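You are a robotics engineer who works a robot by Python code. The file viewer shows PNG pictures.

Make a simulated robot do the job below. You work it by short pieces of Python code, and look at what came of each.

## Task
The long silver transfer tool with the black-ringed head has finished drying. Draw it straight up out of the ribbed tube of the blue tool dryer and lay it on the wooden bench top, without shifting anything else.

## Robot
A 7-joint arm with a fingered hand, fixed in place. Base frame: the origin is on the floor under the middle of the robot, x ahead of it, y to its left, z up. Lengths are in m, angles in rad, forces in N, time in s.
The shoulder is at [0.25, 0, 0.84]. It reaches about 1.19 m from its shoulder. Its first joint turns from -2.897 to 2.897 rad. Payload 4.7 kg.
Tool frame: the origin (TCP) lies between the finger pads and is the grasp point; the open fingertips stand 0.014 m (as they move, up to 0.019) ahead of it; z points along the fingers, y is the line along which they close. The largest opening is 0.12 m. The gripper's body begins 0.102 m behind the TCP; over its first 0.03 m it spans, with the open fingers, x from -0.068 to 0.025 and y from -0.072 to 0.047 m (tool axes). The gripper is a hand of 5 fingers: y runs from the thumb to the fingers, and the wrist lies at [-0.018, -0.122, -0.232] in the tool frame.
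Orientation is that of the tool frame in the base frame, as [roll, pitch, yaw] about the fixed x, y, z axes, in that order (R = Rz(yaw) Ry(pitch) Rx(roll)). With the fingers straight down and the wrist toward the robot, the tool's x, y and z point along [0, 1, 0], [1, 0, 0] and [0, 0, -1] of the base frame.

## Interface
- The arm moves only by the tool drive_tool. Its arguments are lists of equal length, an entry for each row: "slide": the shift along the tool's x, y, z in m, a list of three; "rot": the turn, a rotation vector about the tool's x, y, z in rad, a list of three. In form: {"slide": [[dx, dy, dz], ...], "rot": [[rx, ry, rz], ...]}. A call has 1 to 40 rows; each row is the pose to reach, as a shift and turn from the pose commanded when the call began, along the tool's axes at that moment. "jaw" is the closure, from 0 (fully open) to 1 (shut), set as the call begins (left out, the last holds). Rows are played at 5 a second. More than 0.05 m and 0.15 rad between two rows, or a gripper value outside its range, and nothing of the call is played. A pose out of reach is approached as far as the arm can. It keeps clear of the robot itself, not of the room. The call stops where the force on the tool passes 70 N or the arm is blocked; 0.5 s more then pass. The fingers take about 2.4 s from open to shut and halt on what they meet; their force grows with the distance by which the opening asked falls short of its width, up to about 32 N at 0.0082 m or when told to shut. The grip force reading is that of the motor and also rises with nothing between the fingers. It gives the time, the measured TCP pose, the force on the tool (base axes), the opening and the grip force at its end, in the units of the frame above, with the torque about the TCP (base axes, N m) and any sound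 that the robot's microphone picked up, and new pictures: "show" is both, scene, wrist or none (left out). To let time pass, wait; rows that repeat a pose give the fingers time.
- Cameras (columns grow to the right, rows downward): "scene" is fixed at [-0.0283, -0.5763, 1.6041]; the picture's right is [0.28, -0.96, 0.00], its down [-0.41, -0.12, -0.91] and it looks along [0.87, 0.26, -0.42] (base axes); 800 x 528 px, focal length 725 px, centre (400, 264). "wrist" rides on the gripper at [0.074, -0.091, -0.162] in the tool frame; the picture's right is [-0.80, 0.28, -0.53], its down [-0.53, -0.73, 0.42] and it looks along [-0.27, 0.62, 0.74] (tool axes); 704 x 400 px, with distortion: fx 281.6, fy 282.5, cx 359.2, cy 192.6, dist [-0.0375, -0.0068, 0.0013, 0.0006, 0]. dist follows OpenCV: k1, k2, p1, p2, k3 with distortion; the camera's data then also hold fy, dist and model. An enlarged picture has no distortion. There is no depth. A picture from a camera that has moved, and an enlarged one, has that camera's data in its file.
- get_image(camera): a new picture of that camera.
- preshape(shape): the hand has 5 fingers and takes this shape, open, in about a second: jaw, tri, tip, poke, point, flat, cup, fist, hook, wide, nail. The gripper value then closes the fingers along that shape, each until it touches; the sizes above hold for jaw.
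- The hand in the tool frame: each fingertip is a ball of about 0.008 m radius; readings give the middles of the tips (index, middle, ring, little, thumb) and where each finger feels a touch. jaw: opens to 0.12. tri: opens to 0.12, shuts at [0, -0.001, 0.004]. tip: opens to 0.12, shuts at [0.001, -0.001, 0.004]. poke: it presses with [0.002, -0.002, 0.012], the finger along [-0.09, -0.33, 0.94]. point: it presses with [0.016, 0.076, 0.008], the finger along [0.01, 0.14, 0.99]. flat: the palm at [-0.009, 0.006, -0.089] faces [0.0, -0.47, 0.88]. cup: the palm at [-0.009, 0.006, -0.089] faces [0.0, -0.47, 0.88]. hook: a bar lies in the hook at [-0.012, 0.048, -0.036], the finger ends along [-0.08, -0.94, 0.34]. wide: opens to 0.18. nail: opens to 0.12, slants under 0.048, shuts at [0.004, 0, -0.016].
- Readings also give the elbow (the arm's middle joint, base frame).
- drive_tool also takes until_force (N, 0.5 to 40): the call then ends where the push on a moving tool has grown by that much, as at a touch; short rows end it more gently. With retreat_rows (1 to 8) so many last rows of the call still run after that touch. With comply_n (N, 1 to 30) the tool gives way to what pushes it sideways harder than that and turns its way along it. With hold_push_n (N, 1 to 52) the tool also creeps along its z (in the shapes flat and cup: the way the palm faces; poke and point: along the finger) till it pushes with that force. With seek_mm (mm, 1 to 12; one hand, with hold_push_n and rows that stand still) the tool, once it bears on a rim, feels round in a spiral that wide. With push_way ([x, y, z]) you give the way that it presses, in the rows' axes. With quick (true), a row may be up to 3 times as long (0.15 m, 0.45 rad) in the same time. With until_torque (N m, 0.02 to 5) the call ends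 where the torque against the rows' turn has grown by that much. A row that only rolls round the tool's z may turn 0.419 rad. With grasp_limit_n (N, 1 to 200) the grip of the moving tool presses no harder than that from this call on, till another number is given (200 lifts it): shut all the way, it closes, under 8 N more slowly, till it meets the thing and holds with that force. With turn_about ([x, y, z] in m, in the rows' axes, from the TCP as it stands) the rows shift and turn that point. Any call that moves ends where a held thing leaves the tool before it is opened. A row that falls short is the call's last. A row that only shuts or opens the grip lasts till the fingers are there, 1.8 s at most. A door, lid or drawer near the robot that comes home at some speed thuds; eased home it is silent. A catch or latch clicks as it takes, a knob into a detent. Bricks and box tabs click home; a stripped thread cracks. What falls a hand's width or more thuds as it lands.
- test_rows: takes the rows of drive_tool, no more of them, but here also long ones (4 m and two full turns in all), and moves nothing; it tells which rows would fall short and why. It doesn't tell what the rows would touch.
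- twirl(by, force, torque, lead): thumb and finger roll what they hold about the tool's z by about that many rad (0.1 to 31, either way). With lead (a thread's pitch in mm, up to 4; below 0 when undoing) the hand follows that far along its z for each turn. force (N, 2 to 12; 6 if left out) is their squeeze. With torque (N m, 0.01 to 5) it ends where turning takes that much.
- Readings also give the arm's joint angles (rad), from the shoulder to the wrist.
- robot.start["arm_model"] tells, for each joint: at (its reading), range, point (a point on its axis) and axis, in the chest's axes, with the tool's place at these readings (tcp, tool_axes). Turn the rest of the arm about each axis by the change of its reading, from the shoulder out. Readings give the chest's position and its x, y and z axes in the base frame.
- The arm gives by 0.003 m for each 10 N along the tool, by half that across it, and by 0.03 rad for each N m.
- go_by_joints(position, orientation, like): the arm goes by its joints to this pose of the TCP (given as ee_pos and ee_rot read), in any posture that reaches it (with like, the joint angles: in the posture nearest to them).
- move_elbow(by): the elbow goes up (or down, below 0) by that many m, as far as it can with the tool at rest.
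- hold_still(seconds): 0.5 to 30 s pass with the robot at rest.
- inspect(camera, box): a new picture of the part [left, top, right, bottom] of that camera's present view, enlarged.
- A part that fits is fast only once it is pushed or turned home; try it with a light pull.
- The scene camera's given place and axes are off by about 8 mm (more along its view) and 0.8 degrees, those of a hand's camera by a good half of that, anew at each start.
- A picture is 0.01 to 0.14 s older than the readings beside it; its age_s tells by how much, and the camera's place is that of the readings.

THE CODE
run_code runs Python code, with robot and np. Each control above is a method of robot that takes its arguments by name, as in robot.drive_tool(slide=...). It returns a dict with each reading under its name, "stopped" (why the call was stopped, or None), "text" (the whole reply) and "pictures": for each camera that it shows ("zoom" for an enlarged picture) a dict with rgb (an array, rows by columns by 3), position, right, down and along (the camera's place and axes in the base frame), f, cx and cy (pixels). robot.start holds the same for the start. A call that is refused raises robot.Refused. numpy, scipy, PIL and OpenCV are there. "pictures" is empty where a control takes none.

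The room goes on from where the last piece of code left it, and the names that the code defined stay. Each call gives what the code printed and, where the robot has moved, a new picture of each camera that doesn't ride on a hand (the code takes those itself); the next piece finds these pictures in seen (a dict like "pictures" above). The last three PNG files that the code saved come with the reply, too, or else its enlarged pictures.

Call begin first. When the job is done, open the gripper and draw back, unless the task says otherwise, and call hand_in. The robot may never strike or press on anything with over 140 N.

Request:
begin()

```text
The code runs in /workdir/runs/start0.
t: 0.0
ee_pos: [0.8752, 0.1361, 1.1079]
ee_rot: [-3.14, 0.0, 1.572]
contact_force: [0.7, -0.4, -0.2]
ft_torque: [0.03, 0.02, 0.01]
opening: 0.1193
grasp_force: 0.0
shape: jaw
fingertips: [[0.0073, 0.0681, 0.0033], [-0.0134, 0.068, 0.0051], [-0.0336, 0.0693, -0.0003], [-0.0504, 0.0671, -0.0218], [-0.0002, -0.0684, 0.0033]]
joint angles: [-0.232, 0.002, 0.166, 1.447, -0.176, 0.902, 0.297]
elbow: [0.3299, 0.0175, 1.3181]
chest position: [0.2505, 0.0003, 0.8403]
chest axes: [[1.0, 0.0, -0.0001], [0.0, 1.0, 0.0], [0.0001, 0.0, 1.0]]
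at 0 s; pictures: scene
```

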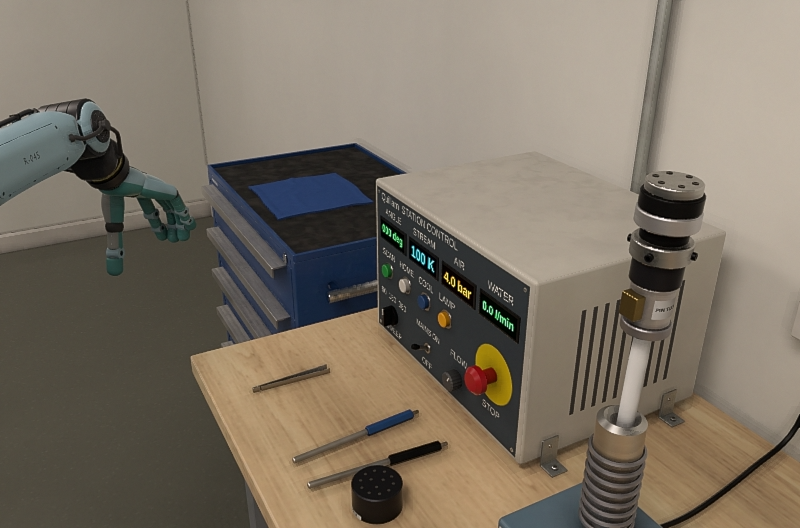

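```python
print({k:v for k,v in robot.start.items() if k not in('pictures',)})
from PIL import Image
w=robot.get_image(camera='wrist')
print(w.keys()); print(w['text'])
p=w['pictures']['wrist']
print({k:v for k,v in p.items() if k!='rgb'})
Image.fromarray(p['rgb']).save('w.png')
z=robot.inspect(camera='scene',box=[540,150,800,528])
Image.fromarray(z['pictures']['zoom']['rgb']).save('z.png')
print({k:v for k,v in z['pictures']['zoom'].items() if k!='rgb'}, z['pictures']['zoom']['rgb'].shape)
```

```text
{'stopped': None, 'text': 't: 0.0\nee_pos: [0.8752, 0.1361, 1.1079]\nee_rot: [-3.14, 0.0, 1.572]\ncontact_force: [0.7, -0.4, -0.2]\nft_torque: [0.03, 0.02, 0.01]\nopening: 0.1193\ngrasp_force: 0.0\nshape: jaw\nfingertips: [[0.0073, 0.0681, 0.0033], [-0.0134, 0.068, 0.0051], [-0.0336, 0.0693, -0.0003], [-0.0504, 0.0671, -0.0218], [-0.0002, -0.0684, 0.0033]]\njoint angles: [-0.232, 0.002, 0.166, 1.447, -0.176, 0.902, 0.297]\nelbow: [0.3299, 0.0175, 1.3181]\nchest position: [0.2505, 0.0003, 0.8403]\nchest axes: [[1.0, 0.0, -0.0001], [0.0, 1.0, 0.0], [0.0001, 0.0, 1.0]]', 't': 0.0, 'ee_pos': [0.8752, 0.1361, 1.1079], 'ee_rot': [-3.14, 0.0, 1.572], 'contact_force': [0.7, -0.4, -0.2], 'ft_torque': [0.03, 0.02, 0.01], 'opening': 0.1193, 'grasp_force': 0.0, 'shape': 'jaw', 'fingertips': [[0.0073, 0.0681, 0.0033], [-0.0134, 0.068, 0.0051], [-0.0336, 0.0693, -0.0003], [-0.0504, 0.0671, -0.0218], [-0.0002, -0.0684, 0.0033]], 'joint angles': [-0.232, 0.002, 0.166, 1.447, -0.176, 0.902, 0.297], 'elbow': [0.3299, 0.0175, 1.3181], 'chest position': [0.2505, 0.0003, 0.8403], 'chest axes': [[1.0, 0.0, -0.0001], [0.0, 1.0, 0.0], [0.0001, 0.0, 1.0]], 'arm_model': {'at': [-0.23143, 0.00175, 0.16563, 1.44705, -0.17663, 0.90181, 0.29618], 'range': [[-2.86234, 2.86234], [-1.46608, 2.05949], [-0.45379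, 1.65806], [0.03491, 2.56563], [-2.86234, 2.86234], [-2.00713, 2.00713], [-3.00197, 3.00197]], 'point': [[-0.0001, 0.0, -0.1599], [-0.0001, 0.0, 0.0001], [0.0003, 0.0001, 0.2439], [0.0806, 0.019, 0.4772], [0.217, 0.0511, 0.5137], [0.5029, 0.1185, 0.5009], [0.545, 0.1185, 0.445]], 'axis': [[0.0001, 0.0, -1.0], [-0.2293, 0.9734, 0.0], [-0.2293, 0.9734, 0.0], [-0.2293, 0.9734, 0.0], [0.9724, 0.2291, -0.0436], [-0.2332, 0.9564, -0.1756], [0.602, 0.0001, -0.7985]], 'slides': [False, False, False, False, False, False, False], 'tcp': [0.6254, 0.1363, 0.2686], 'tool_axes': [[-0.0001, 1.0, 0.0001], [1.0, 0.0001, 0.0002], [0.0002, 0.0001, -1.0]]}}
dict_keys(['stopped', 'text', 'taken', 'pictures'])
taken
{'position': array([0.7839, 0.2102, 1.2707]), 'right': array([ 0.2803, -0.803 ,  0.5259]), 'down': array([-0.7328, -0.5328, -0.4231]), 'along': array([ 0.6201, -0.2668, -0.7378]), 'f': 281.6, 'cx': 359.2, 'cy': 192.6, 'fy': 282.5, 'dist': array([-0.0375, -0.0068,  0.0013,  0.0006,  0.    ]), 'model': 'radial', 'age_s': 0.041}
{'position': array([-0.0283, -0.5763,  1.6041]), 'right': array([ 0.2816, -0.9595,  0.    ]), 'down': array([-0.4072, -0.1195, -0.9055]), 'along': array([ 0.8688,  0.255 , -0.4243]), 'f': 1013.2, 'cx': 241.3, 'cy': 159.2, 'age_s': 0.031} (528, 800, 3)
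at 0 s; pictures: w.png, z.png
```

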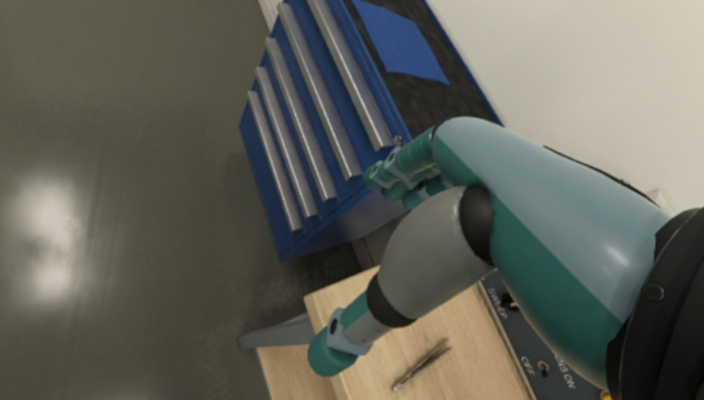

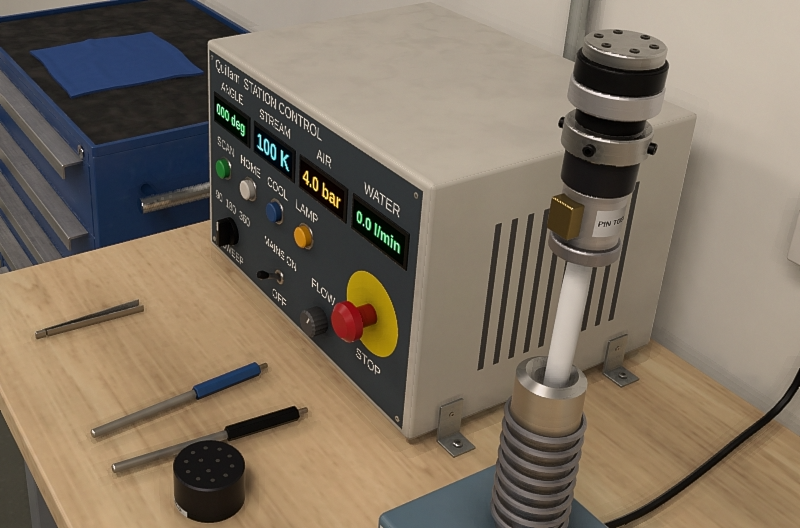

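```python
import cv2
from scipy.spatial.transform import Rotation as Rot
def ray(p,u,v):
    if 'dist' in p and p.get('dist') is not None:
        K=np.array([[p['f'],0,p['cx']],[0,p.get('fy',p['f']),p['cy']],[0,0,1]])
        x,y=cv2.undistortPoints(np.array([[[u,v]]],float),K,np.array(p['dist']))[0,0]
    else:
        x,y=(u-p['cx'])/p['f'],(v-p['cy'])/p['f']
    d=x*np.array(p['right'])+y*np.array(p['down'])+np.array(p['along'])
    return np.array(p['position']),d/np.linalg.norm(d)
def tri(*obs):
    A=np.zeros((3,3));b=np.zeros(3);rs=[ray(*o) for o in obs]
    for o,d in rs:
        M=np.eye(3)-np.outer(d,d);A+=M;b+=M@o
    X=np.linalg.solve(A,b)
    return X.round(4),[round(np.linalg.norm(np.cross(X-o,d)),4) for o,d in rs]
def onz(p,u,v,z):
    o,d=ray(p,u,v);return (o+d*(z-o[2])/d[2]).round(4)
def proj(p,X):
    q=np.array(X)-p['position'];x,y,z=q@p['right'],q@p['down'],q@p['along']
    if 'dist' in p and p.get('dist') is not None:
        K=np.array([[p['f'],0,p['cx']],[0,p.get('fy',p['f']),p['cy']],[0,0,1]])
        return cv2.projectPoints(np.array([[x,y,z]]),np.zeros(3),np.zeros(3),K,np.array(p['dist']))[0][0,0].round(1)
    return np.array([p['cx']+p['f']*x/z,p['cy']+p['f']*y/z]).round(1)
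S0=robot.get_image(camera='scene')['pictures']['scene']; W0=p
print(tri((S0,191,357),(W0,304,296)))
print(tri((S0,253,390),(W0,393,388)))
print(tri((S0,328,368),(W0,448,343)))
for zz in (0.8,0.85,0.9):
  print(zz,[onz(S0,*q,zz) for q in [(191,357),(253,390),(520,466),(378,325),(698,393),(377,510),(270,528)]])
for q in [(674,183),(643,332),(620,420),(607,520)]:
    o,d=ray(S0,*q); print(q,[ (o+d*(x-o[0])/d[0]).round(3) for x in (0.6,0.7,0.8,0.9)])
```

```text
(array([0.9016, 0.0905, 0.909 ]), [np.float64(0.013), np.float64(0.013)])
(array([ 0.84  , -0.0672,  0.915 ]), [np.float64(0.0072), np.float64(0.0072)])
(array([ 0.9322, -0.1615,  0.9141]), [np.float64(0.0088), np.float64(0.0088)])
0.8 [array([1.066 , 0.1917, 0.8   ]), array([0.9962, 0.0164, 0.8   ]), array([ 0.925 , -0.5015,  0.8   ]), array([ 1.2989, -0.136 ,  0.8   ]), array([ 1.2246, -0.7968,  0.8   ]), array([ 0.7652, -0.3071,  0.8   ]), array([ 0.6864, -0.1673,  0.8   ])]
0.85 [array([0.998, 0.144, 0.85 ]), array([ 0.9325, -0.0204,  0.85  ]), array([ 0.8657, -0.5061,  0.85  ]), array([ 1.2164, -0.1633,  0.85  ]), array([ 1.1467, -0.783 ,  0.85  ]), array([ 0.7158, -0.3238,  0.85  ]), array([ 0.642 , -0.1927,  0.85  ])]
0.9 [array([0.9299, 0.0962, 0.9   ]), array([ 0.8688, -0.0573,  0.9   ]), array([ 0.8064, -0.5108,  0.9   ]), array([ 1.1338, -0.1907,  0.9   ]), array([ 1.0688, -0.7693,  0.9   ]), array([ 0.6665, -0.3406,  0.9   ]), array([ 0.5976, -0.2181,  0.9   ])]
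(674, 183) [array([ 0.6  , -0.634,  1.405]), array([ 0.7  , -0.643,  1.373]), array([ 0.8  , -0.653,  1.342]), array([ 0.9  , -0.662,  1.31 ])]
(643, 332) [array([ 0.6  , -0.629,  1.258]), array([ 0.7  , -0.637,  1.203]), array([ 0.8  , -0.646,  1.148]), array([ 0.9  , -0.654,  1.093])]
(620, 420) [array([ 0.6  , -0.621,  1.155]), array([ 0.7  , -0.628,  1.084]), array([ 0.8  , -0.635,  1.012]), array([ 0.9  , -0.642,  0.941])]
(607, 520) [array([ 0.6  , -0.624,  1.024]), array([ 0.7  , -0.631,  0.931]), array([ 0.8  , -0.639,  0.839]), array([ 0.9  , -0.647,  0.747])]
at 0 s; pictures: none, as the robot has not moved
```

```python
last=robot.start
def pose(r=None):
    r=r or last
    return np.array(r['ee_pos']),Rot.from_euler('xyz',r['ee_rot']).as_matrix()
cmdP,cmdR=pose()
def rows_to(P,R,P0=None,R0=None,step=0.03,rstep=0.1,n=None):
    P0=cmdP if P0 is None else P0; R0=cmdR if R0 is None else R0
    d=R0.T@(np.array(P)-P0); rv=Rot.from_matrix(R0.T@R).as_rotvec()
    n=n or max(1,int(np.ceil(max(np.linalg.norm(d)/step,np.linalg.norm(rv)/rstep))))
    return [list(map(float,d*(i+1)/n)) for i in range(n)],[list(map(float,rv*(i+1)/n)) for i in range(n)]
def brief(r):
    print({k:r.get(k) for k in ('t','stopped','ee_pos','ee_rot','contact_force','ft_torque','opening','grasp_force','joint angles','elbow') if k in r})
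    ex=[l for l in r['text'].split('\n') if not l.startswith(('t:','ee_','contact_force','ft_torque','opening','grasp_force','shape','fingertips','chest'))]
    print('   ',' | '.join(ex))
def goto(P,R=None,step=0.03,rstep=0.1,quiet=False,**kw):
    global cmdP,cmdR,last
    R=cmdR if R is None else R
    s,r=rows_to(P,R,step=step,rstep=rstep)
    assert len(s)<=40,len(s)
    last=robot.drive_tool(slide=s,rot=r,**kw)
    p_,R_=pose()
    if last['stopped'] or np.linalg.norm(p_-P)>0.012: cmdP,cmdR=p_,R_; print('!! resync')
    else: cmdP,cmdR=np.array(P,float),R
    if not quiet: brief(last)
    return last
def test(P,R,P0=None,R0=None):
    s,r=rows_to(P,R,step=0.05,rstep=0.15)
    print(robot.test_rows(slide=s,rot=r)['text'])
def Rside(az,pitch=0):
    a=np.radians(az);z=np.array([np.cos(a),np.sin(a),0]);x=np.array([0,0,1.]);y=np.cross(z,x)
    R=np.c_[x,y,z]
    return R@Rot.from_rotvec([0,-np.radians(pitch),0]).as_matrix()
def shot(cam,name=None,scale=1):
    p=robot.get_image(camera=cam)['pictures'][cam]
    im=Image.fromarray(p['rgb'])
    if scale!=1: im=im.resize((int(im.width*scale),int(im.height*scale)),Image.LANCZOS)
    im.save((name or cam)+'.png');return p
def zoom(cam,box,name='z'):
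    p=robot.inspect(camera=cam,box=box)['pictures']['zoom'];Image.fromarray(p['rgb']).save(name+'.png');return p
R1=Rside(-15,25); print(R1.round(2))
test([0.7,-0.2,1.35],R1)
```

```text
[[ 0.41 -0.26  0.88]
 [-0.11 -0.97 -0.23]
 [ 0.91  0.   -0.42]]
every row is in reach
fingertips at the last pose, as now bent (base frame): [[0.688, -0.267, 1.355], [0.681, -0.265, 1.336], [0.668, -0.263, 1.32], [0.642, -0.253, 1.313], [0.72, -0.134, 1.349]]
at 0 s; pictures: scene
```

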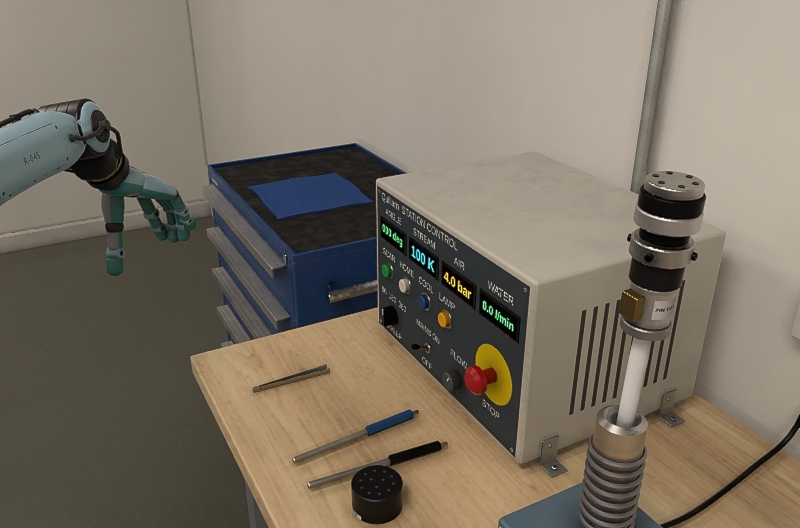

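```python
def Rdown(az,tilt=0):
    a=np.radians(az);y=np.array([np.cos(a),np.sin(a),0]);z=np.array([0,0,-1.]);x=np.cross(y,z)
    return np.c_[x,y,z]@Rot.from_rotvec([-np.radians(tilt),0,0]).as_matrix()
print(Rdown(0).round(2),Rdown(0,20).round(2))
goto([0.85,0.1,1.3],Rdown(0))
test([0.55,-0.35,1.3],Rdown(-80))
goto([0.55,-0.35,1.3],Rdown(-80))
W1=shot('wrist','w',1.5)
```

```text
[[ 0.  1.  0.]
 [ 1.  0.  0.]
 [ 0.  0. -1.]] [[ 0.    0.94  0.34]
 [ 1.    0.    0.  ]
 [ 0.    0.34 -0.94]]
{'t': 2.0, 'stopped': None, 'ee_pos': [0.8512, 0.0999, 1.3022], 'ee_rot': [-3.14, 0.0, 1.572], 'contact_force': [-0.3, -0.4, 0.4], 'ft_torque': [-0.03, 0.0, -0.02], 'opening': 0.1198, 'grasp_force': 0.0, 'joint angles': [-0.169, 0.154, -0.037, 1.03, -0.105, 1.358, 0.159], 'elbow': [0.3549, 0.0161, 1.3205]}
    joint angles: [-0.169, 0.154, -0.037, 1.03, -0.105, 1.358, 0.159] | elbow: [0.3549, 0.0161, 1.3205] | joints allow a turn about the tool's z of: [1.222, -1.396]
every row is in reach
fingertips at the last pose, as now bent (base frame): [[0.568, -0.415, 1.296], [0.548, -0.419, 1.295], [0.529, -0.423, 1.3], [0.511, -0.424, 1.322], [0.538, -0.281, 1.297]]
{'t': 6.4, 'stopped': None, 'ee_pos': [0.5529, -0.3477, 1.2999], 'ee_rot': [-3.138, 0.0, 0.172], 'contact_force': [-0.3, 0.6, -0.1], 'ft_torque': [0.02, -0.04, -0.01], 'opening': 0.1198, 'grasp_force': 0.0, 'joint angles': [0.717, -0.159, 0.014, 1.323, -0.389, 1.449, 0.625], 'elbow': [0.2274, 0.0208, 1.3302]}
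    joint angles: [0.717, -0.159, 0.014, 1.323, -0.389, 1.449, 0.625] | elbow: [0.2274, 0.0208, 1.3302] | joints allow a turn about the tool's z of: [0.873, -1.92]
at 6 s; pictures: scene, w.png
```

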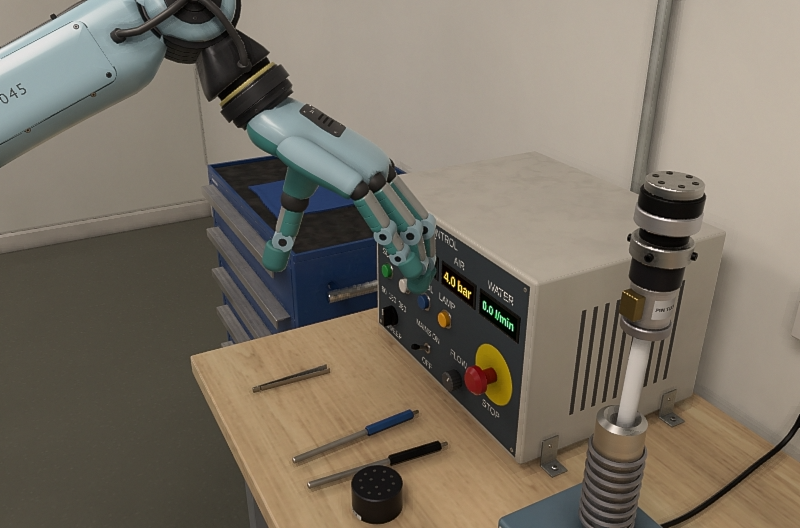

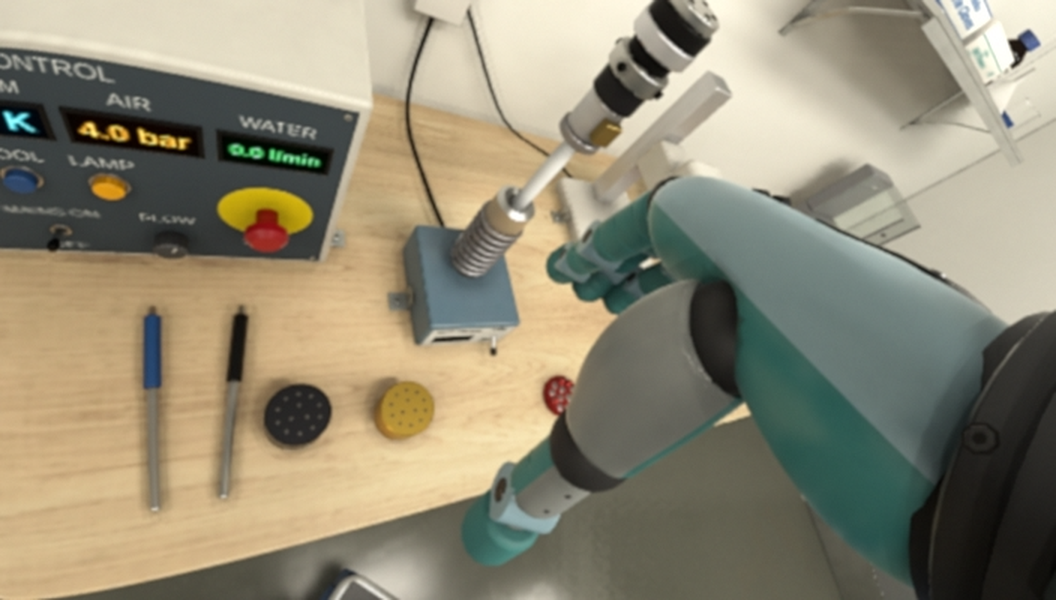

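```python
k=1/1.5
for n,a,b in [('top',(674,183),(703,8)),('tubetop',(620,419),(515,203)),('blackpuck',(377,483),(298,412)),('bluetip',(296,461),(156,509)),('blacktip',(311,486),(225,496)),('blueend',(418,412),(153,308)),('boxcorner',(520,466),(323,261)),('boxtop',(536,286),(370,106)),('brass',(629,305),(607,134))]:
    print(n,tri((S0,*a),(W1,b[0]*k,b[1]*k)))
Z1=zoom('wrist',[270,0,540,190],'z1')
goto([0.36,-0.45,1.33],Rdown(-130))
W2=shot('wrist','w',1.5)
```

```text
top (array([ 0.6092, -0.6339,  1.3943]), [np.float64(0.0077), np.float64(0.0077)])
tubetop (array([ 0.6213, -0.6187,  1.1348]), [np.float64(0.0066), np.float64(0.0066)])
blackpuck (array([ 0.6463, -0.3454,  0.9638]), [np.float64(0.0026), np.float64(0.0026)])
bluetip (array([ 0.682 , -0.2166,  0.9396]), [np.float64(0.0029), np.float64(0.0029)])
blacktip (array([ 0.6448, -0.2543,  0.9373]), [np.float64(0.0028), np.float64(0.0028)])
blueend (array([ 0.8295, -0.3468,  0.9406]), [np.float64(0.0061), np.float64(0.0061)])
boxcorner (array([ 0.7585, -0.5101,  0.9353]), [np.float64(0.0057), np.float64(0.0057)])
boxtop (array([ 0.7598, -0.5103,  1.2056]), [np.float64(0.0073), np.float64(0.0073)])
brass (array([ 0.5982, -0.6102,  1.2787]), [np.float64(0.0067), np.float64(0.0067)])
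{'t': 8.8, 'stopped': None, 'ee_pos': [0.357, -0.4471, 1.3295], 'ee_rot': [-3.137, -0.007, -0.7], 'contact_force': [-0.3, 0.0, 0.1], 'ft_torque': [-0.02, -0.04, 0.0], 'opening': 0.1198, 'grasp_force': 0.0, 'joint angles': [1.108, -0.045, -0.016, 1.162, -0.586, 1.717, 0.981], 'elbow': [0.257, -0.0156, 1.3292]}
    joint angles: [1.108, -0.045, -0.016, 1.162, -0.586, 1.717, 0.981] | elbow: [0.257, -0.0156, 1.3292] | joints allow a turn about the tool's z of: [0.349, -2.269]
at 9 s; pictures: scene, z1.png, w.png
```

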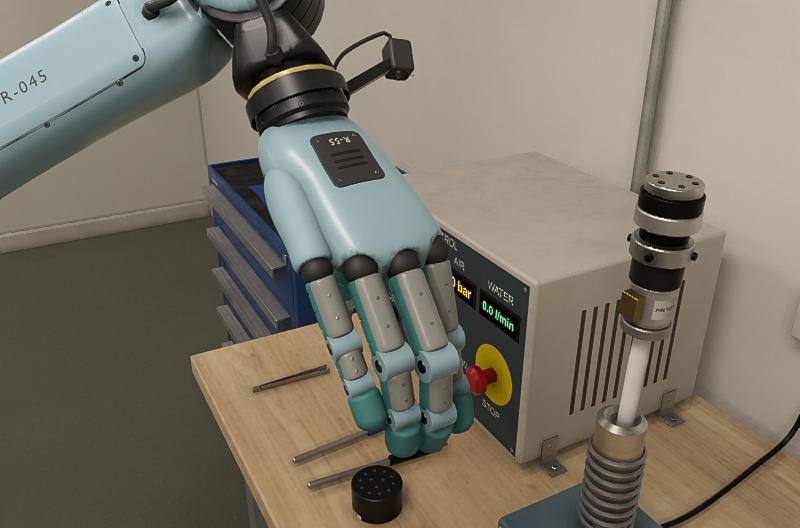

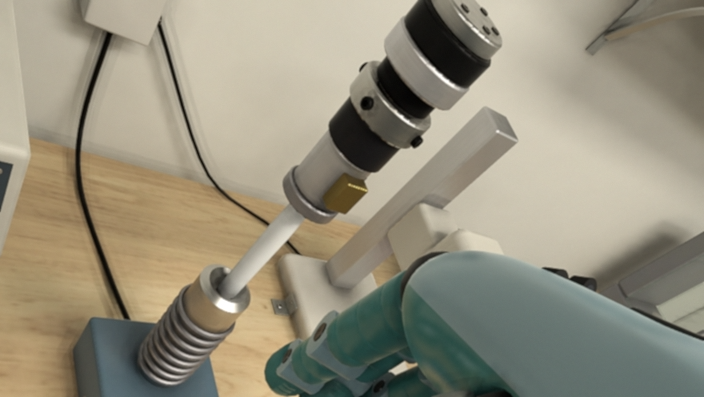

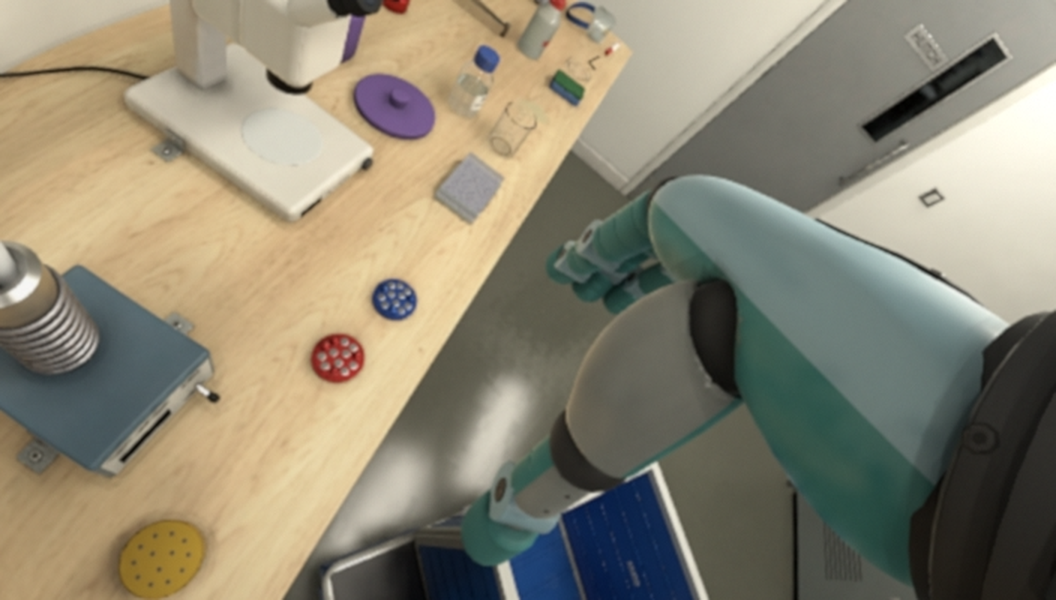

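```python
print('yellow',tri((W1,405*k,408*k),(W2,162*k,557*k)))
print('red',tri((W1,560*k,394*k),(W2,338*k,357*k)))
print('bracket',tri((W1,398*k,301*k),(W2,36*k,456*k)))
print('switch',tri((W1,493*k,351*k),(W2,214*k,397*k)))
print('mic bracket',tri((W1,558*k,217*k),(W2,166*k,150*k)))
def projN(p,X):
    q=X-p['position'];x,y,z=q@p['right'],q@p['down'],q@p['along']
    z=np.where(z<0.02,np.nan,z);a,b=x/z,y/z
    if p.get('dist') is not None:
        k1,k2,p1,p2,_=p['dist'];r2=a*a+b*b;r2=np.where(r2>3,np.nan,r2);f=1+k1*r2+k2*r2*r2
        a,b=a*f+2*p1*a*b+p2*(r2+2*a*a),b*f+p1*(r2+2*b*b)+2*p2*a*b
    return p['cx']+p['f']*a,p['cy']+p.get('fy',p['f'])*b
def plan(p,z,xr=(0.1,1.2),yr=(-1.1,0.2),s=700):
    xs=np.arange(xr[1],xr[0],-1/s);ys=np.arange(yr[1],yr[0],-1/s)
    X,Y=np.meshgrid(xs,ys,indexing='ij');u,v=projN(p,np.stack([X,Y,0*X+z],-1))
    im=cv2.remap(p['rgb'],np.nan_to_num(u,nan=-9).astype('f4'),np.nan_to_num(v,nan=-9).astype('f4'),cv2.INTER_LINEAR)
    im=np.ascontiguousarray(im)
    for x in np.arange(np.ceil(xr[0]*10)/10,xr[1],0.1):
        r=int((xr[1]-x)*s);cv2.line(im,(0,r),(im.shape[1],r),(255,255,255),1);cv2.putText(im,'%.1f'%x,(2,r-2),0,0.45,(255,0,0),1)
    for y in np.arange(np.ceil(yr[0]*10)/10,yr[1],0.1):
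        c=int((yr[1]-y)*s);cv2.line(im,(c,0),(c,im.shape[0]),(255,255,255),1);cv2.putText(im,'%.1f'%y,(c+2,12),0,0.45,(255,0,0),1)
    return im
for n,p in (('a',S0),('b',W1),('c',W2)): Image.fromarray(plan(p,0.932)).save(n+'.png')
```

```text
yellow (array([ 0.553 , -0.4232,  0.9269]), [np.float64(0.0035), np.float64(0.0035)])
red (array([ 0.363 , -0.5982,  0.9027]), [np.float64(0.0045), np.float64(0.0045)])
bracket (array([ 0.6518, -0.542 ,  0.9071]), [np.float64(0.0026), np.float64(0.0026)])
switch (array([ 0.4995, -0.5676,  0.9241]), [np.float64(0.0038), np.float64(0.0038)])
mic bracket (array([ 0.5389, -0.9192,  0.9043]), [np.float64(0.0028), np.float64(0.0028)])
at 9 s; pictures: a.png, b.png, c.png
```

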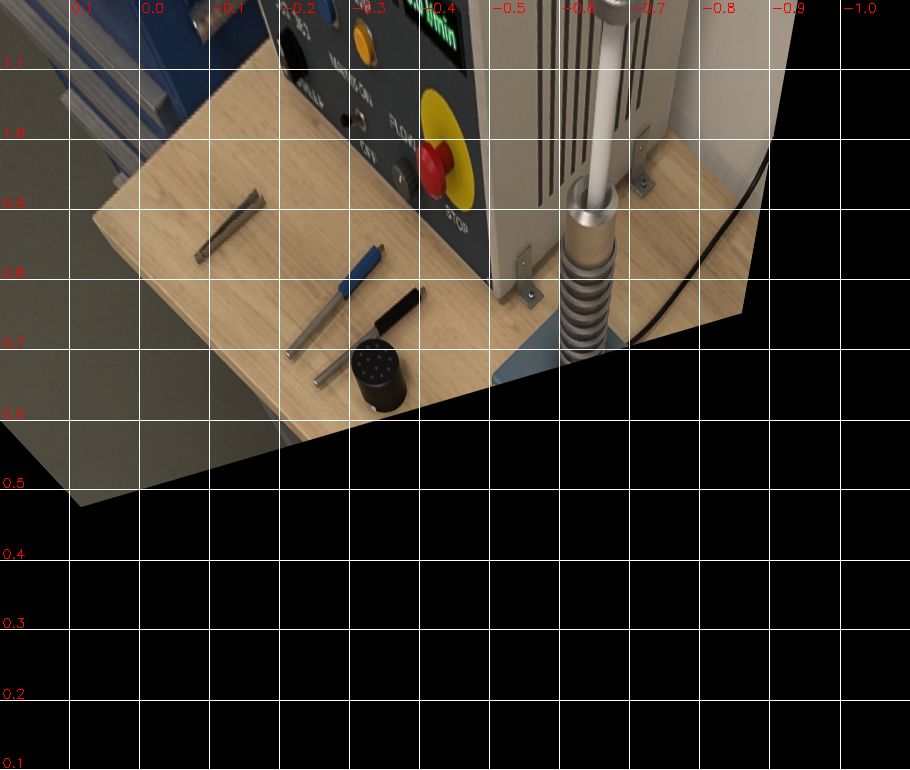

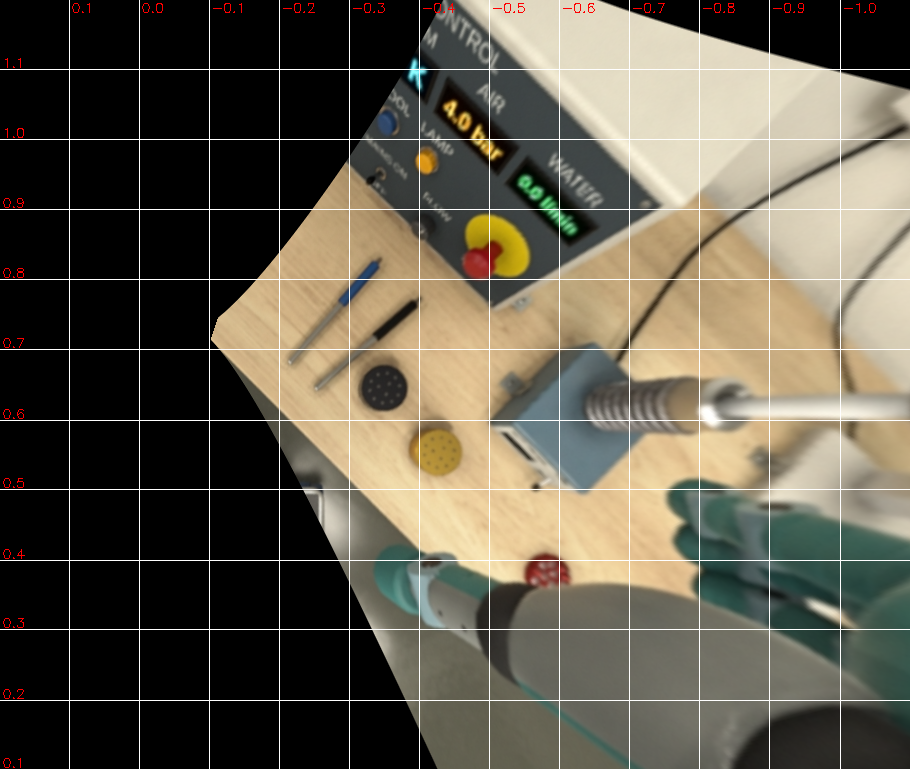

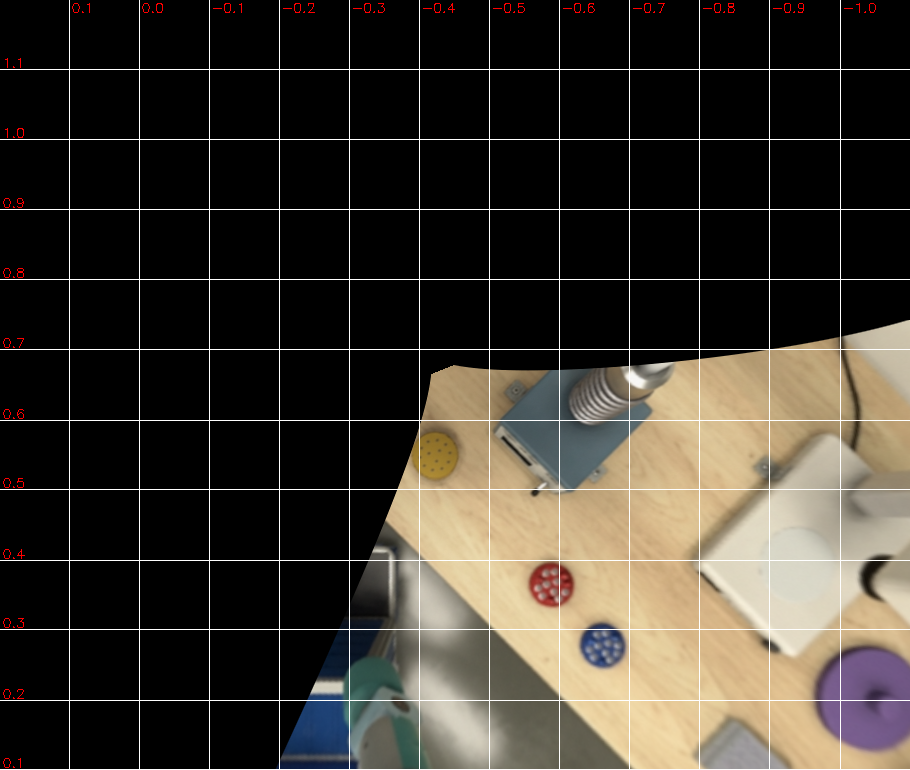

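```python
S2=seen['scene']; P2=pose(); tips2=last['fingertips']
goto([0.38,-0.56,1.36],Rdown(-90))
W3=shot('wrist','w3',2)
goto([0.42,-0.42,1.2],Rdown(-85,25))
W4=shot('wrist','w4',2)
```

```text
{'t': 10.9, 'stopped': None, 'ee_pos': [0.3803, -0.56, 1.3585], 'ee_rot': [3.137, -0.003, 0.0], 'contact_force': [1.1, 0.2, 0.6], 'ft_torque': [-0.03, -0.01, 0.0], 'opening': 0.1198, 'grasp_force': 0.1, 'joint angles': [1.319, 0.178, -0.072, 0.883, -0.15, 1.518, 0.211], 'elbow': [0.2779, -0.1081, 1.3176]}
    joint angles: [1.319, 0.178, -0.072, 0.883, -0.15, 1.518, 0.211] | elbow: [0.2779, -0.1081, 1.3176] | joints allow a turn about the tool's z of: [0.873, -1.222]
{'t': 13.1, 'stopped': None, 'ee_pos': [0.4192, -0.4216, 1.199], 'ee_rot': [2.703, -0.001, 0.087], 'contact_force': [0.3, -1.0, -0.1], 'ft_torque': [0.01, 0.01, 0.03], 'opening': 0.1199, 'grasp_force': 0.1, 'joint angles': [1.014, -0.583, 0.236, 1.854, -0.66, 0.71, 0.764], 'elbow': [0.1564, 0.1507, 1.2863]}
    joint angles: [1.014, -0.583, 0.236, 1.854, -0.66, 0.71, 0.764] | elbow: [0.1564, 0.1507, 1.2863] | joints allow a turn about the tool's z of: [2.443, -0.175]
at 13 s; pictures: scene, w3.png, w4.png
```

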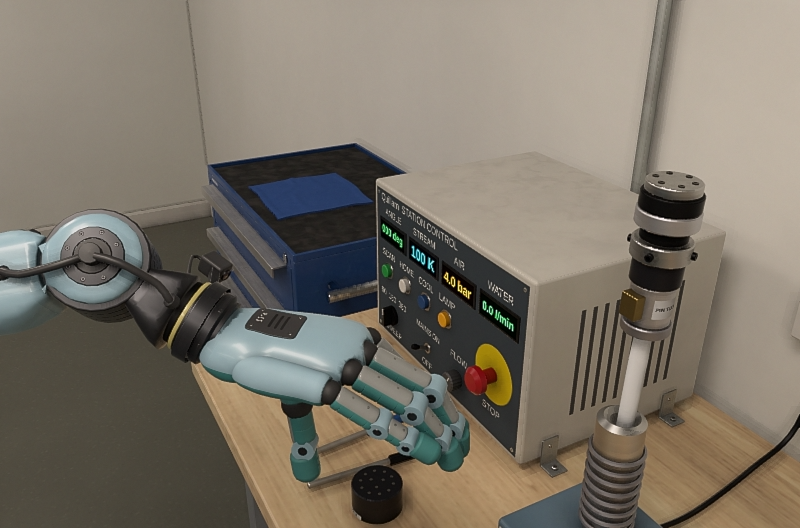

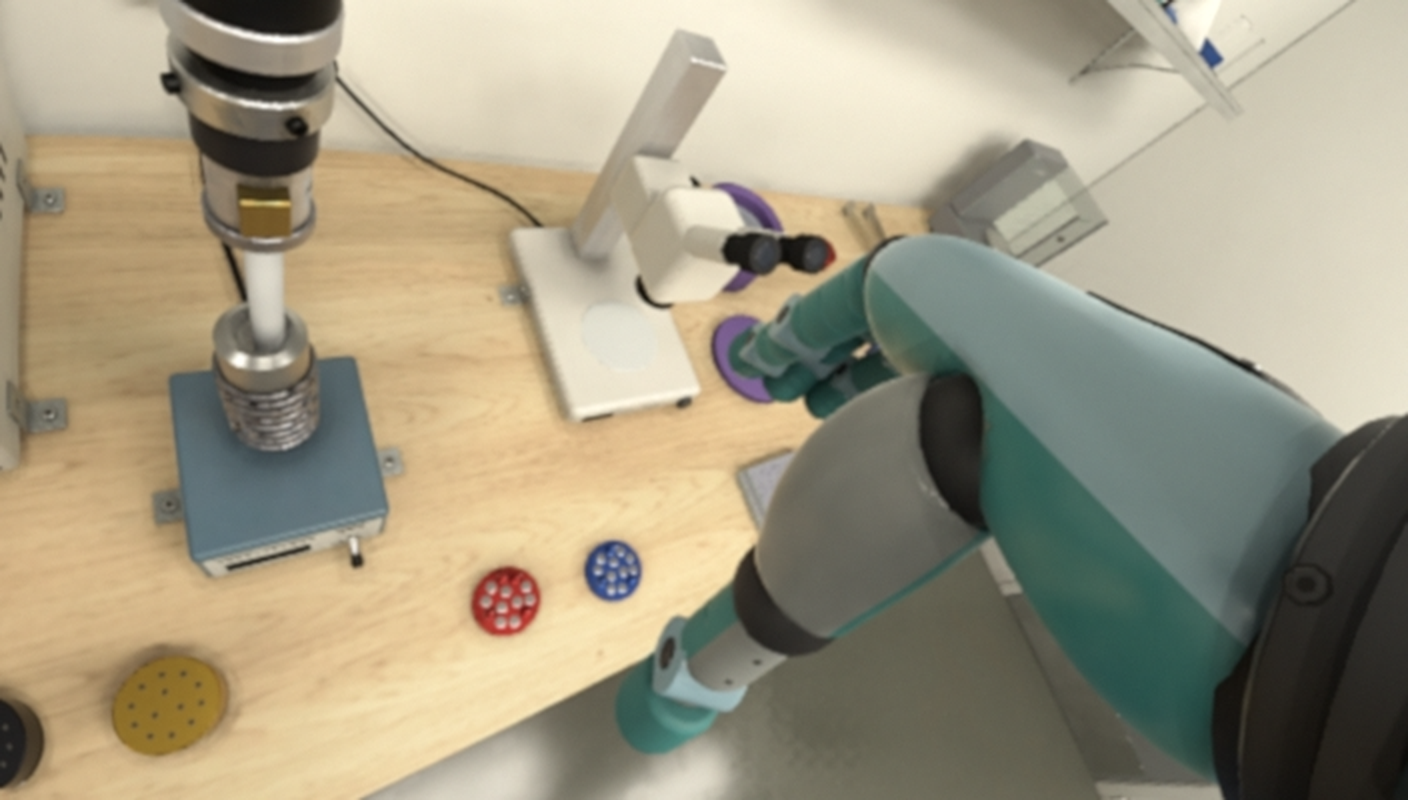

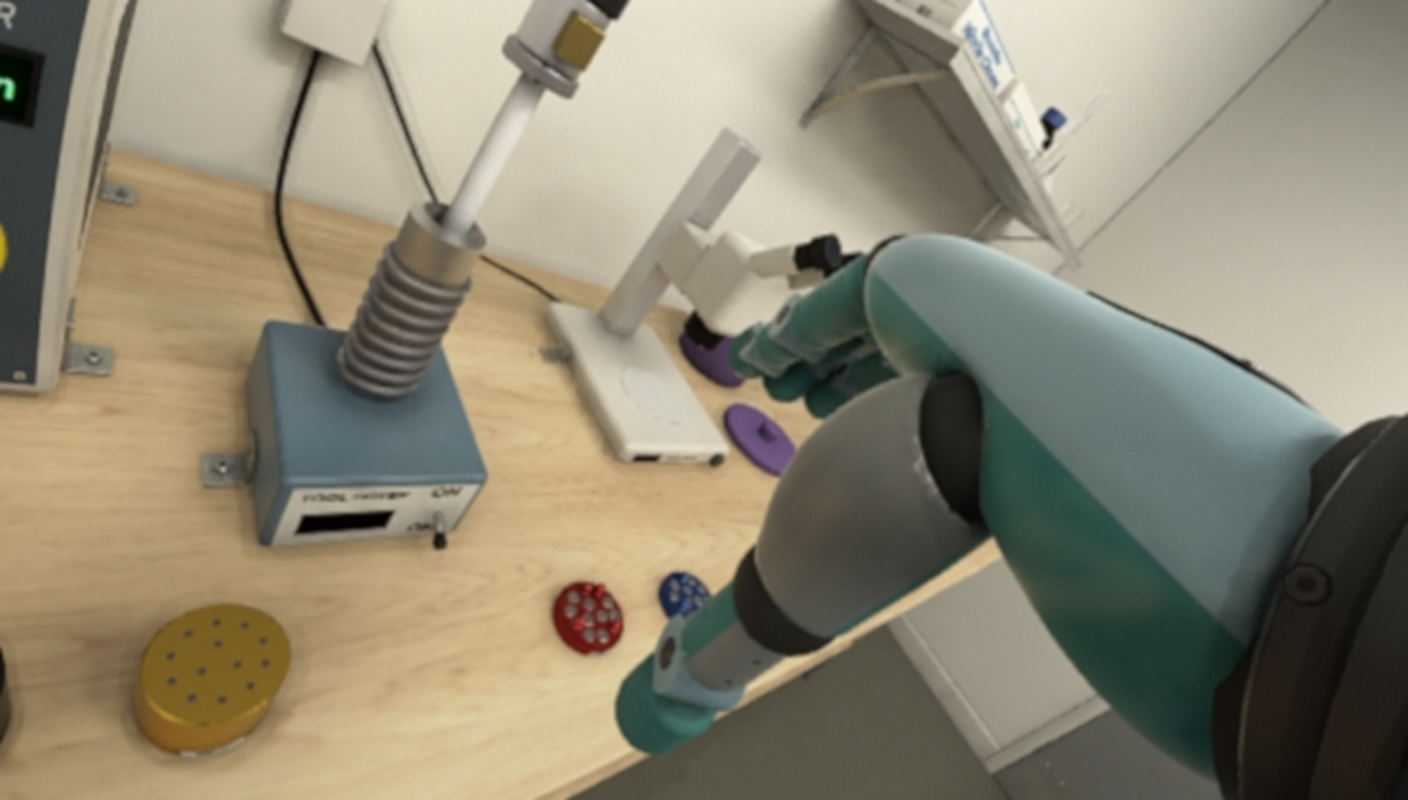

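```python
from scipy.optimize import least_squares
views={'S':(S0,1),'0':(W0,1),'1':(W1,1.5),'2':(W2,1.5),'3':(W3,2),'4':(W4,2)}
pts={
'dryL':{'1':(398,301),'2':(35,455),'3':(169,505),'4':(222,467)},
'dryR':{'2':(177,322),'3':(389,461)},
'micb':{'1':(558,217),'2':(166,150),'3':(510,296),'4':(550,355)},
'boxb1':{'S':(554,466),'3':(48,415),'4':(93,358),'1':(337,239)},
'boxb2':{'S':(673,419),'3':(48,200),'4':(121,193)},
'switch':{'1':(493,351),'2':(214,397),'3':(357,560),'4':(440,541)},
'yellow':{'1':(405,409),'2':(162,558),'3':(168,705),'4':(216,661)},
'red':{'1':(560,394),'2':(338,358),'3':(507,601),'4':(589,617)},
'blue':{'2':(395,299),'3':(614,571)},
'micknob':{'2':(367,163),'3':(684,402),'4':(717,460)},
'blackpuck':{'S':(377,483),'1':(298,413)},
'bluetip':{'S':(296,461),'1':(156,509)},
'blacktip':{'S':(311,486),'1':(225,496)},
'blueend':{'S':(418,412),'1':(153,308)},
'boxscrew':{'S':(526,289),'1':(349,118)},
'boxscrewlo':{'S':(511,451),'1':(313,258),'4':(20,376)},
'corner':{'S':(191,357),'0':(304,296)},
'tw1':{'S':(253,390),'0':(393,388)},
'tw2':{'S':(328,368),'0':(448,343)},
'tubetop':{'S':(621,419),'1':(515,203),'3':(261,337),'4':(447,224)},
'brass':{'S':(627,306),'1':(609,135),'3':(265,216),'4':(582,42)},
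'screwL':{'S':(643,252),'3':(168,83)},
'mictop':{'1':(716,84),'3':(700,48),'4':(743,143)},
'eyep':{'3':(763,253),'4':(832,253)},
}
del pts['screwL']
def corr(p,e):
    q=dict(p);A=np.c_[p['right'],p['down'],p['along']];B=A@Rot.from_rotvec(e[3:]).as_matrix()
    q['position']=np.array(p['position'])+A@e[:3];q['right'],q['down'],q['along']=B.T;return q
names=list(pts)
X0=np.array([tri(*[(views[v][0],u[0]/views[v][1],u[1]/views[v][1]) for v,u in pts[n].items()])[0] for n in names])
def res(x):
    es,ew=x[:6],x[6:12];X=x[12:].reshape(-1,3);r=[]
    cs={v:corr(p,es if v=='S' else ew) for v,(p,s) in views.items()}
    for i,n in enumerate(names):
        for v,u in pts[n].items():
            a,b=projN(cs[v],X[i]);s=views[v][1];r+= [(a+0.0-u[0]/s),(b-u[1]/s)]
    r+=list(es[:3]/0.008)+list(es[3:]/0.01)+list(ew[:3]/0.004)+list(ew[3:]/0.006)
    fl=[X[names.index(n),2] for n in('dryL','dryR','micb','boxb1','boxb2')]
    r+=list((fl-np.mean(fl))/0.002)
    return np.array(r,float)
sol=least_squares(res,np.r_[np.zeros(12),X0.ravel()],loss='soft_l1')
ES,EW=sol.x[:6],sol.x[6:12];print(ES.round(4),EW.round(4),np.sqrt(np.mean(sol.fun**2)))
for n,X in zip(names,sol.x[12:].reshape(-1,3)):print(n,X.round(4))
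print(sol.fun.round(1))
```

```text
[-0.0003  0.0055 -0.0071 -0.0124 -0.0071 -0.0057] [ 0.0006  0.0063 -0.0084  0.0075 -0.0035  0.0091] 0.7128516988221563
dryL [ 0.6585 -0.5414  0.9048]
dryR [ 0.5351 -0.6651  0.9055]
micb [ 0.5434 -0.9218  0.9052]
boxb1 [ 0.7811 -0.5568  0.9061]
boxb2 [ 0.9428 -0.7198  0.9055]
switch [ 0.5035 -0.5653  0.9257]
yellow [ 0.5568 -0.4188  0.934 ]
red [ 0.3648 -0.5954  0.9018]
blue [ 0.2694 -0.6745  0.897 ]
micknob [ 0.2745 -0.9194  0.9158]
blackpuck [ 0.6487 -0.3414  0.9353]
bluetip [ 0.6897 -0.2053  0.9028]
blacktip [ 0.6492 -0.2458  0.9036]
blueend [ 0.8456 -0.3422  0.9056]
boxscrew [ 0.7705 -0.4974  1.182 ]
boxscrewlo [ 0.772  -0.4974  0.9294]
corner [0.891  0.094  0.8923]
tw1 [ 0.8282 -0.0683  0.9022]
tw2 [ 0.9208 -0.1616  0.9032]
tubetop [ 0.6184 -0.6227  1.1238]
brass [ 0.5918 -0.6102  1.2729]
mictop [ 0.4987 -1.0437  1.2547]
eyep [ 0.3533 -0.8542  1.2388]
[-0.5 -0.3  1.   0.2 -1.2 -0.2  0.6 -0.3  0.2  0.6  0.1 -0.8 -0.3 -0.2
  0.4  0.5 -0.5 -0.8  0.7 -0.1 -0.   0.7 -1.3 -0.1  0.6  0.4 -0.2 -0.7
 -0.   0.  -0.7 -0.4  0.4  0.7  0.4  0.1 -0.1 -0.4 -0.8 -0.1  0.2  0.5
  1.2 -0.6  0.  -0.1 -2.  -0.5  0.2  1.2  0.7  1.   0.1 -0.5 -1.1 -0.6
 -0.2  0.2  0.4  0.2 -0.2 -0.3 -0.2  0.3  0.  -0.4  0.3  0.1  0.4 -0.1
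 -0.1  0.6 -0.3  0.   0.  -0.3 -0.2  0.   0.  -0.2  0.4 -0.2 -0.1  0.4
 -0.4  0.6  0.2 -0.8  0.7 -1.5 -0.4  0.5  0.3  0.9 -3.3  1.1  1.6 -0.4
  0.6 -0.6 -0.7  0.3  0.2 -0.3 -0.3  0.2 -0.5  0.7  0.7 -0.4 -1.8 -1.8
  0.6  0.6  0.2 -0.5 -0.3  0.3 -0.3 -0.   0.4  0.6  1.5 -0.6 -0.2  0.4
 -0.8  0.3  0.2  0.2 -0.3 -0.2 -0.   0.7 -0.9 -1.2 -0.7 -0.6  0.1  1.6
 -2.1  1.3 -0.6  1.5 -0.3  0.  -0.1  0.4  0. ]
at 13 s; pictures: none, as the robot has not moved
```

```python
CS=lambda p:corr(p,ES); CW=lambda p:corr(p,EW)
Nn=np.array([1,-1,0])/2**.5;Uu=np.array([1,1,0])/2**.5
def B(n,u,z=0.9):return Nn*n+Uu*u+np.array([0,0,z])
def planB(p,z=0.901,nr=(0.5,1.35),ur=(-0.8,0.3),s=1000):
    ns=np.arange(nr[1],nr[0],-1/s);us=np.arange(ur[1],ur[0],-1/s)
    N,U=np.meshgrid(ns,us,indexing='ij');u,v=projN(p,N[...,None]*Nn+U[...,None]*Uu+np.array([0,0,z]))
    im=np.ascontiguousarray(cv2.remap(p['rgb'],np.nan_to_num(u,nan=-9).astype('f4'),np.nan_to_num(v,nan=-9).astype('f4'),cv2.INTER_LINEAR))
    for x in np.arange(np.ceil(nr[0]*10)/10,nr[1],0.1):
        r=int((nr[1]-x)*s);cv2.line(im,(0,r),(im.shape[1],r),(255,255,255),1);cv2.putText(im,'%.1f'%x,(2,r-2),0,0.5,(255,0,0),1)
    for y in np.arange(np.ceil(ur[0]*10)/10,ur[1],0.1):
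        c=int((ur[1]-y)*s);cv2.line(im,(c,0),(c,im.shape[0]),(255,255,255),1);cv2.putText(im,'%.1f'%y,(c+2,12),0,0.5,(255,0,0),1)
    return im
Image.fromarray(planB(CW(W2))).save('a.png');Image.fromarray(planB(CW(W3))).save('b.png')
ZS=zoom('scene',[590,160,730,360],'zs')
```

```text
at 13 s; pictures: a.png, b.png, zs.png
```

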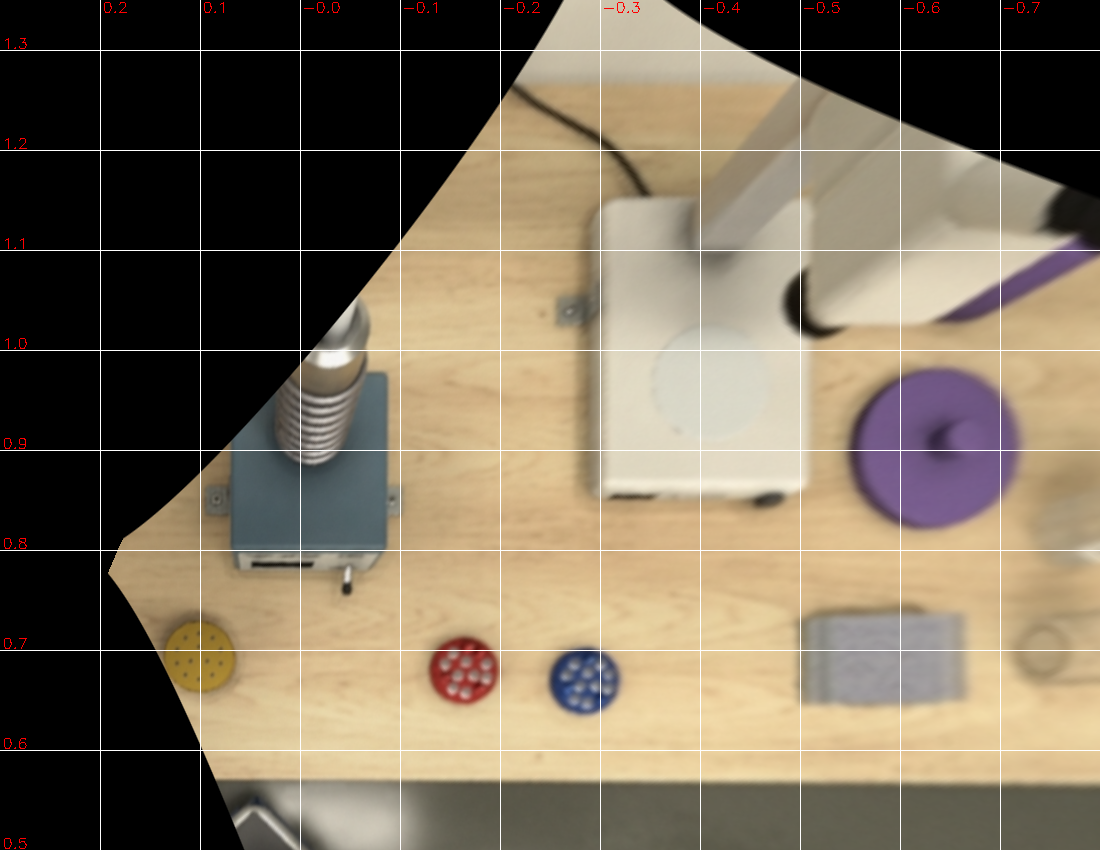

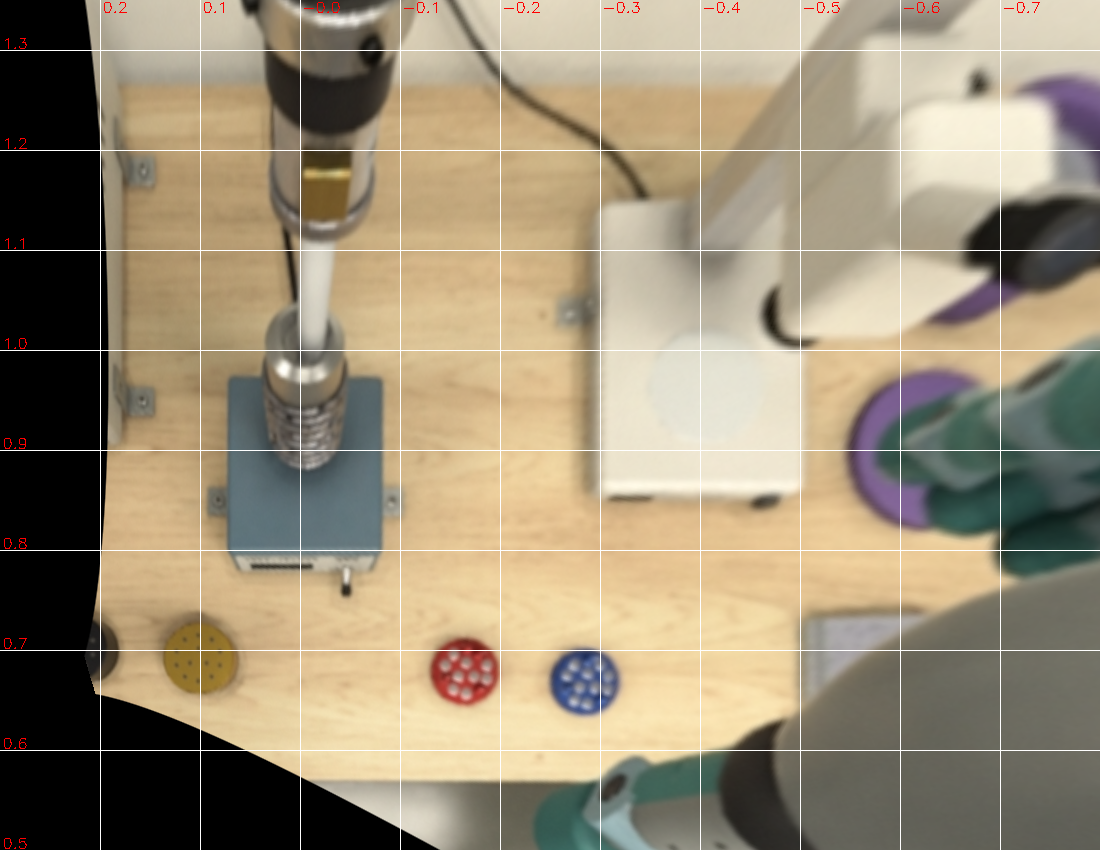

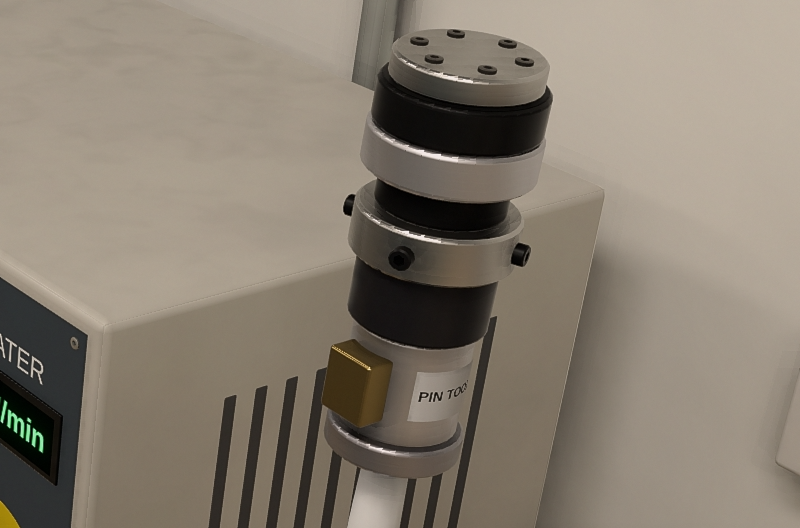

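```python
Rg=Rside(-62)
Pg=np.array([0.613,-0.63,1.30])
Ppre=Pg-0.17*Rg[:,2]
goto([0.45,-0.40,1.32],cmdR)
test(Ppre,Rg)
print(Ppre)
```

```text
{'t': 14.7, 'stopped': None, 'ee_pos': [0.4502, -0.4002, 1.3182], 'ee_rot': [2.705, -0.001, 0.091], 'contact_force': [1.1, -0.7, -0.3], 'ft_torque': [0.03, -0.01, 0.01], 'opening': 0.1199, 'grasp_force': 0.0, 'joint angles': [0.869, -0.452, 0.122, 1.587, -0.649, 0.997, 0.71], 'elbow': [0.1553, 0.1105, 1.3031]}
    joint angles: [0.869, -0.452, 0.122, 1.587, -0.649, 0.997, 0.71] | elbow: [0.1553, 0.1105, 1.3031] | joints allow a turn about the tool's z of: [1.571, -2.269]
every row is in reach
fingertips at the last pose, as now bent (base frame): [[0.474, -0.515, 1.307], [0.475, -0.516, 1.287], [0.472, -0.512, 1.267], [0.463, -0.491, 1.249], [0.595, -0.45, 1.3]]
[ 0.53318983 -0.47989891  1.3       ]
at 15 s; pictures: scene
```

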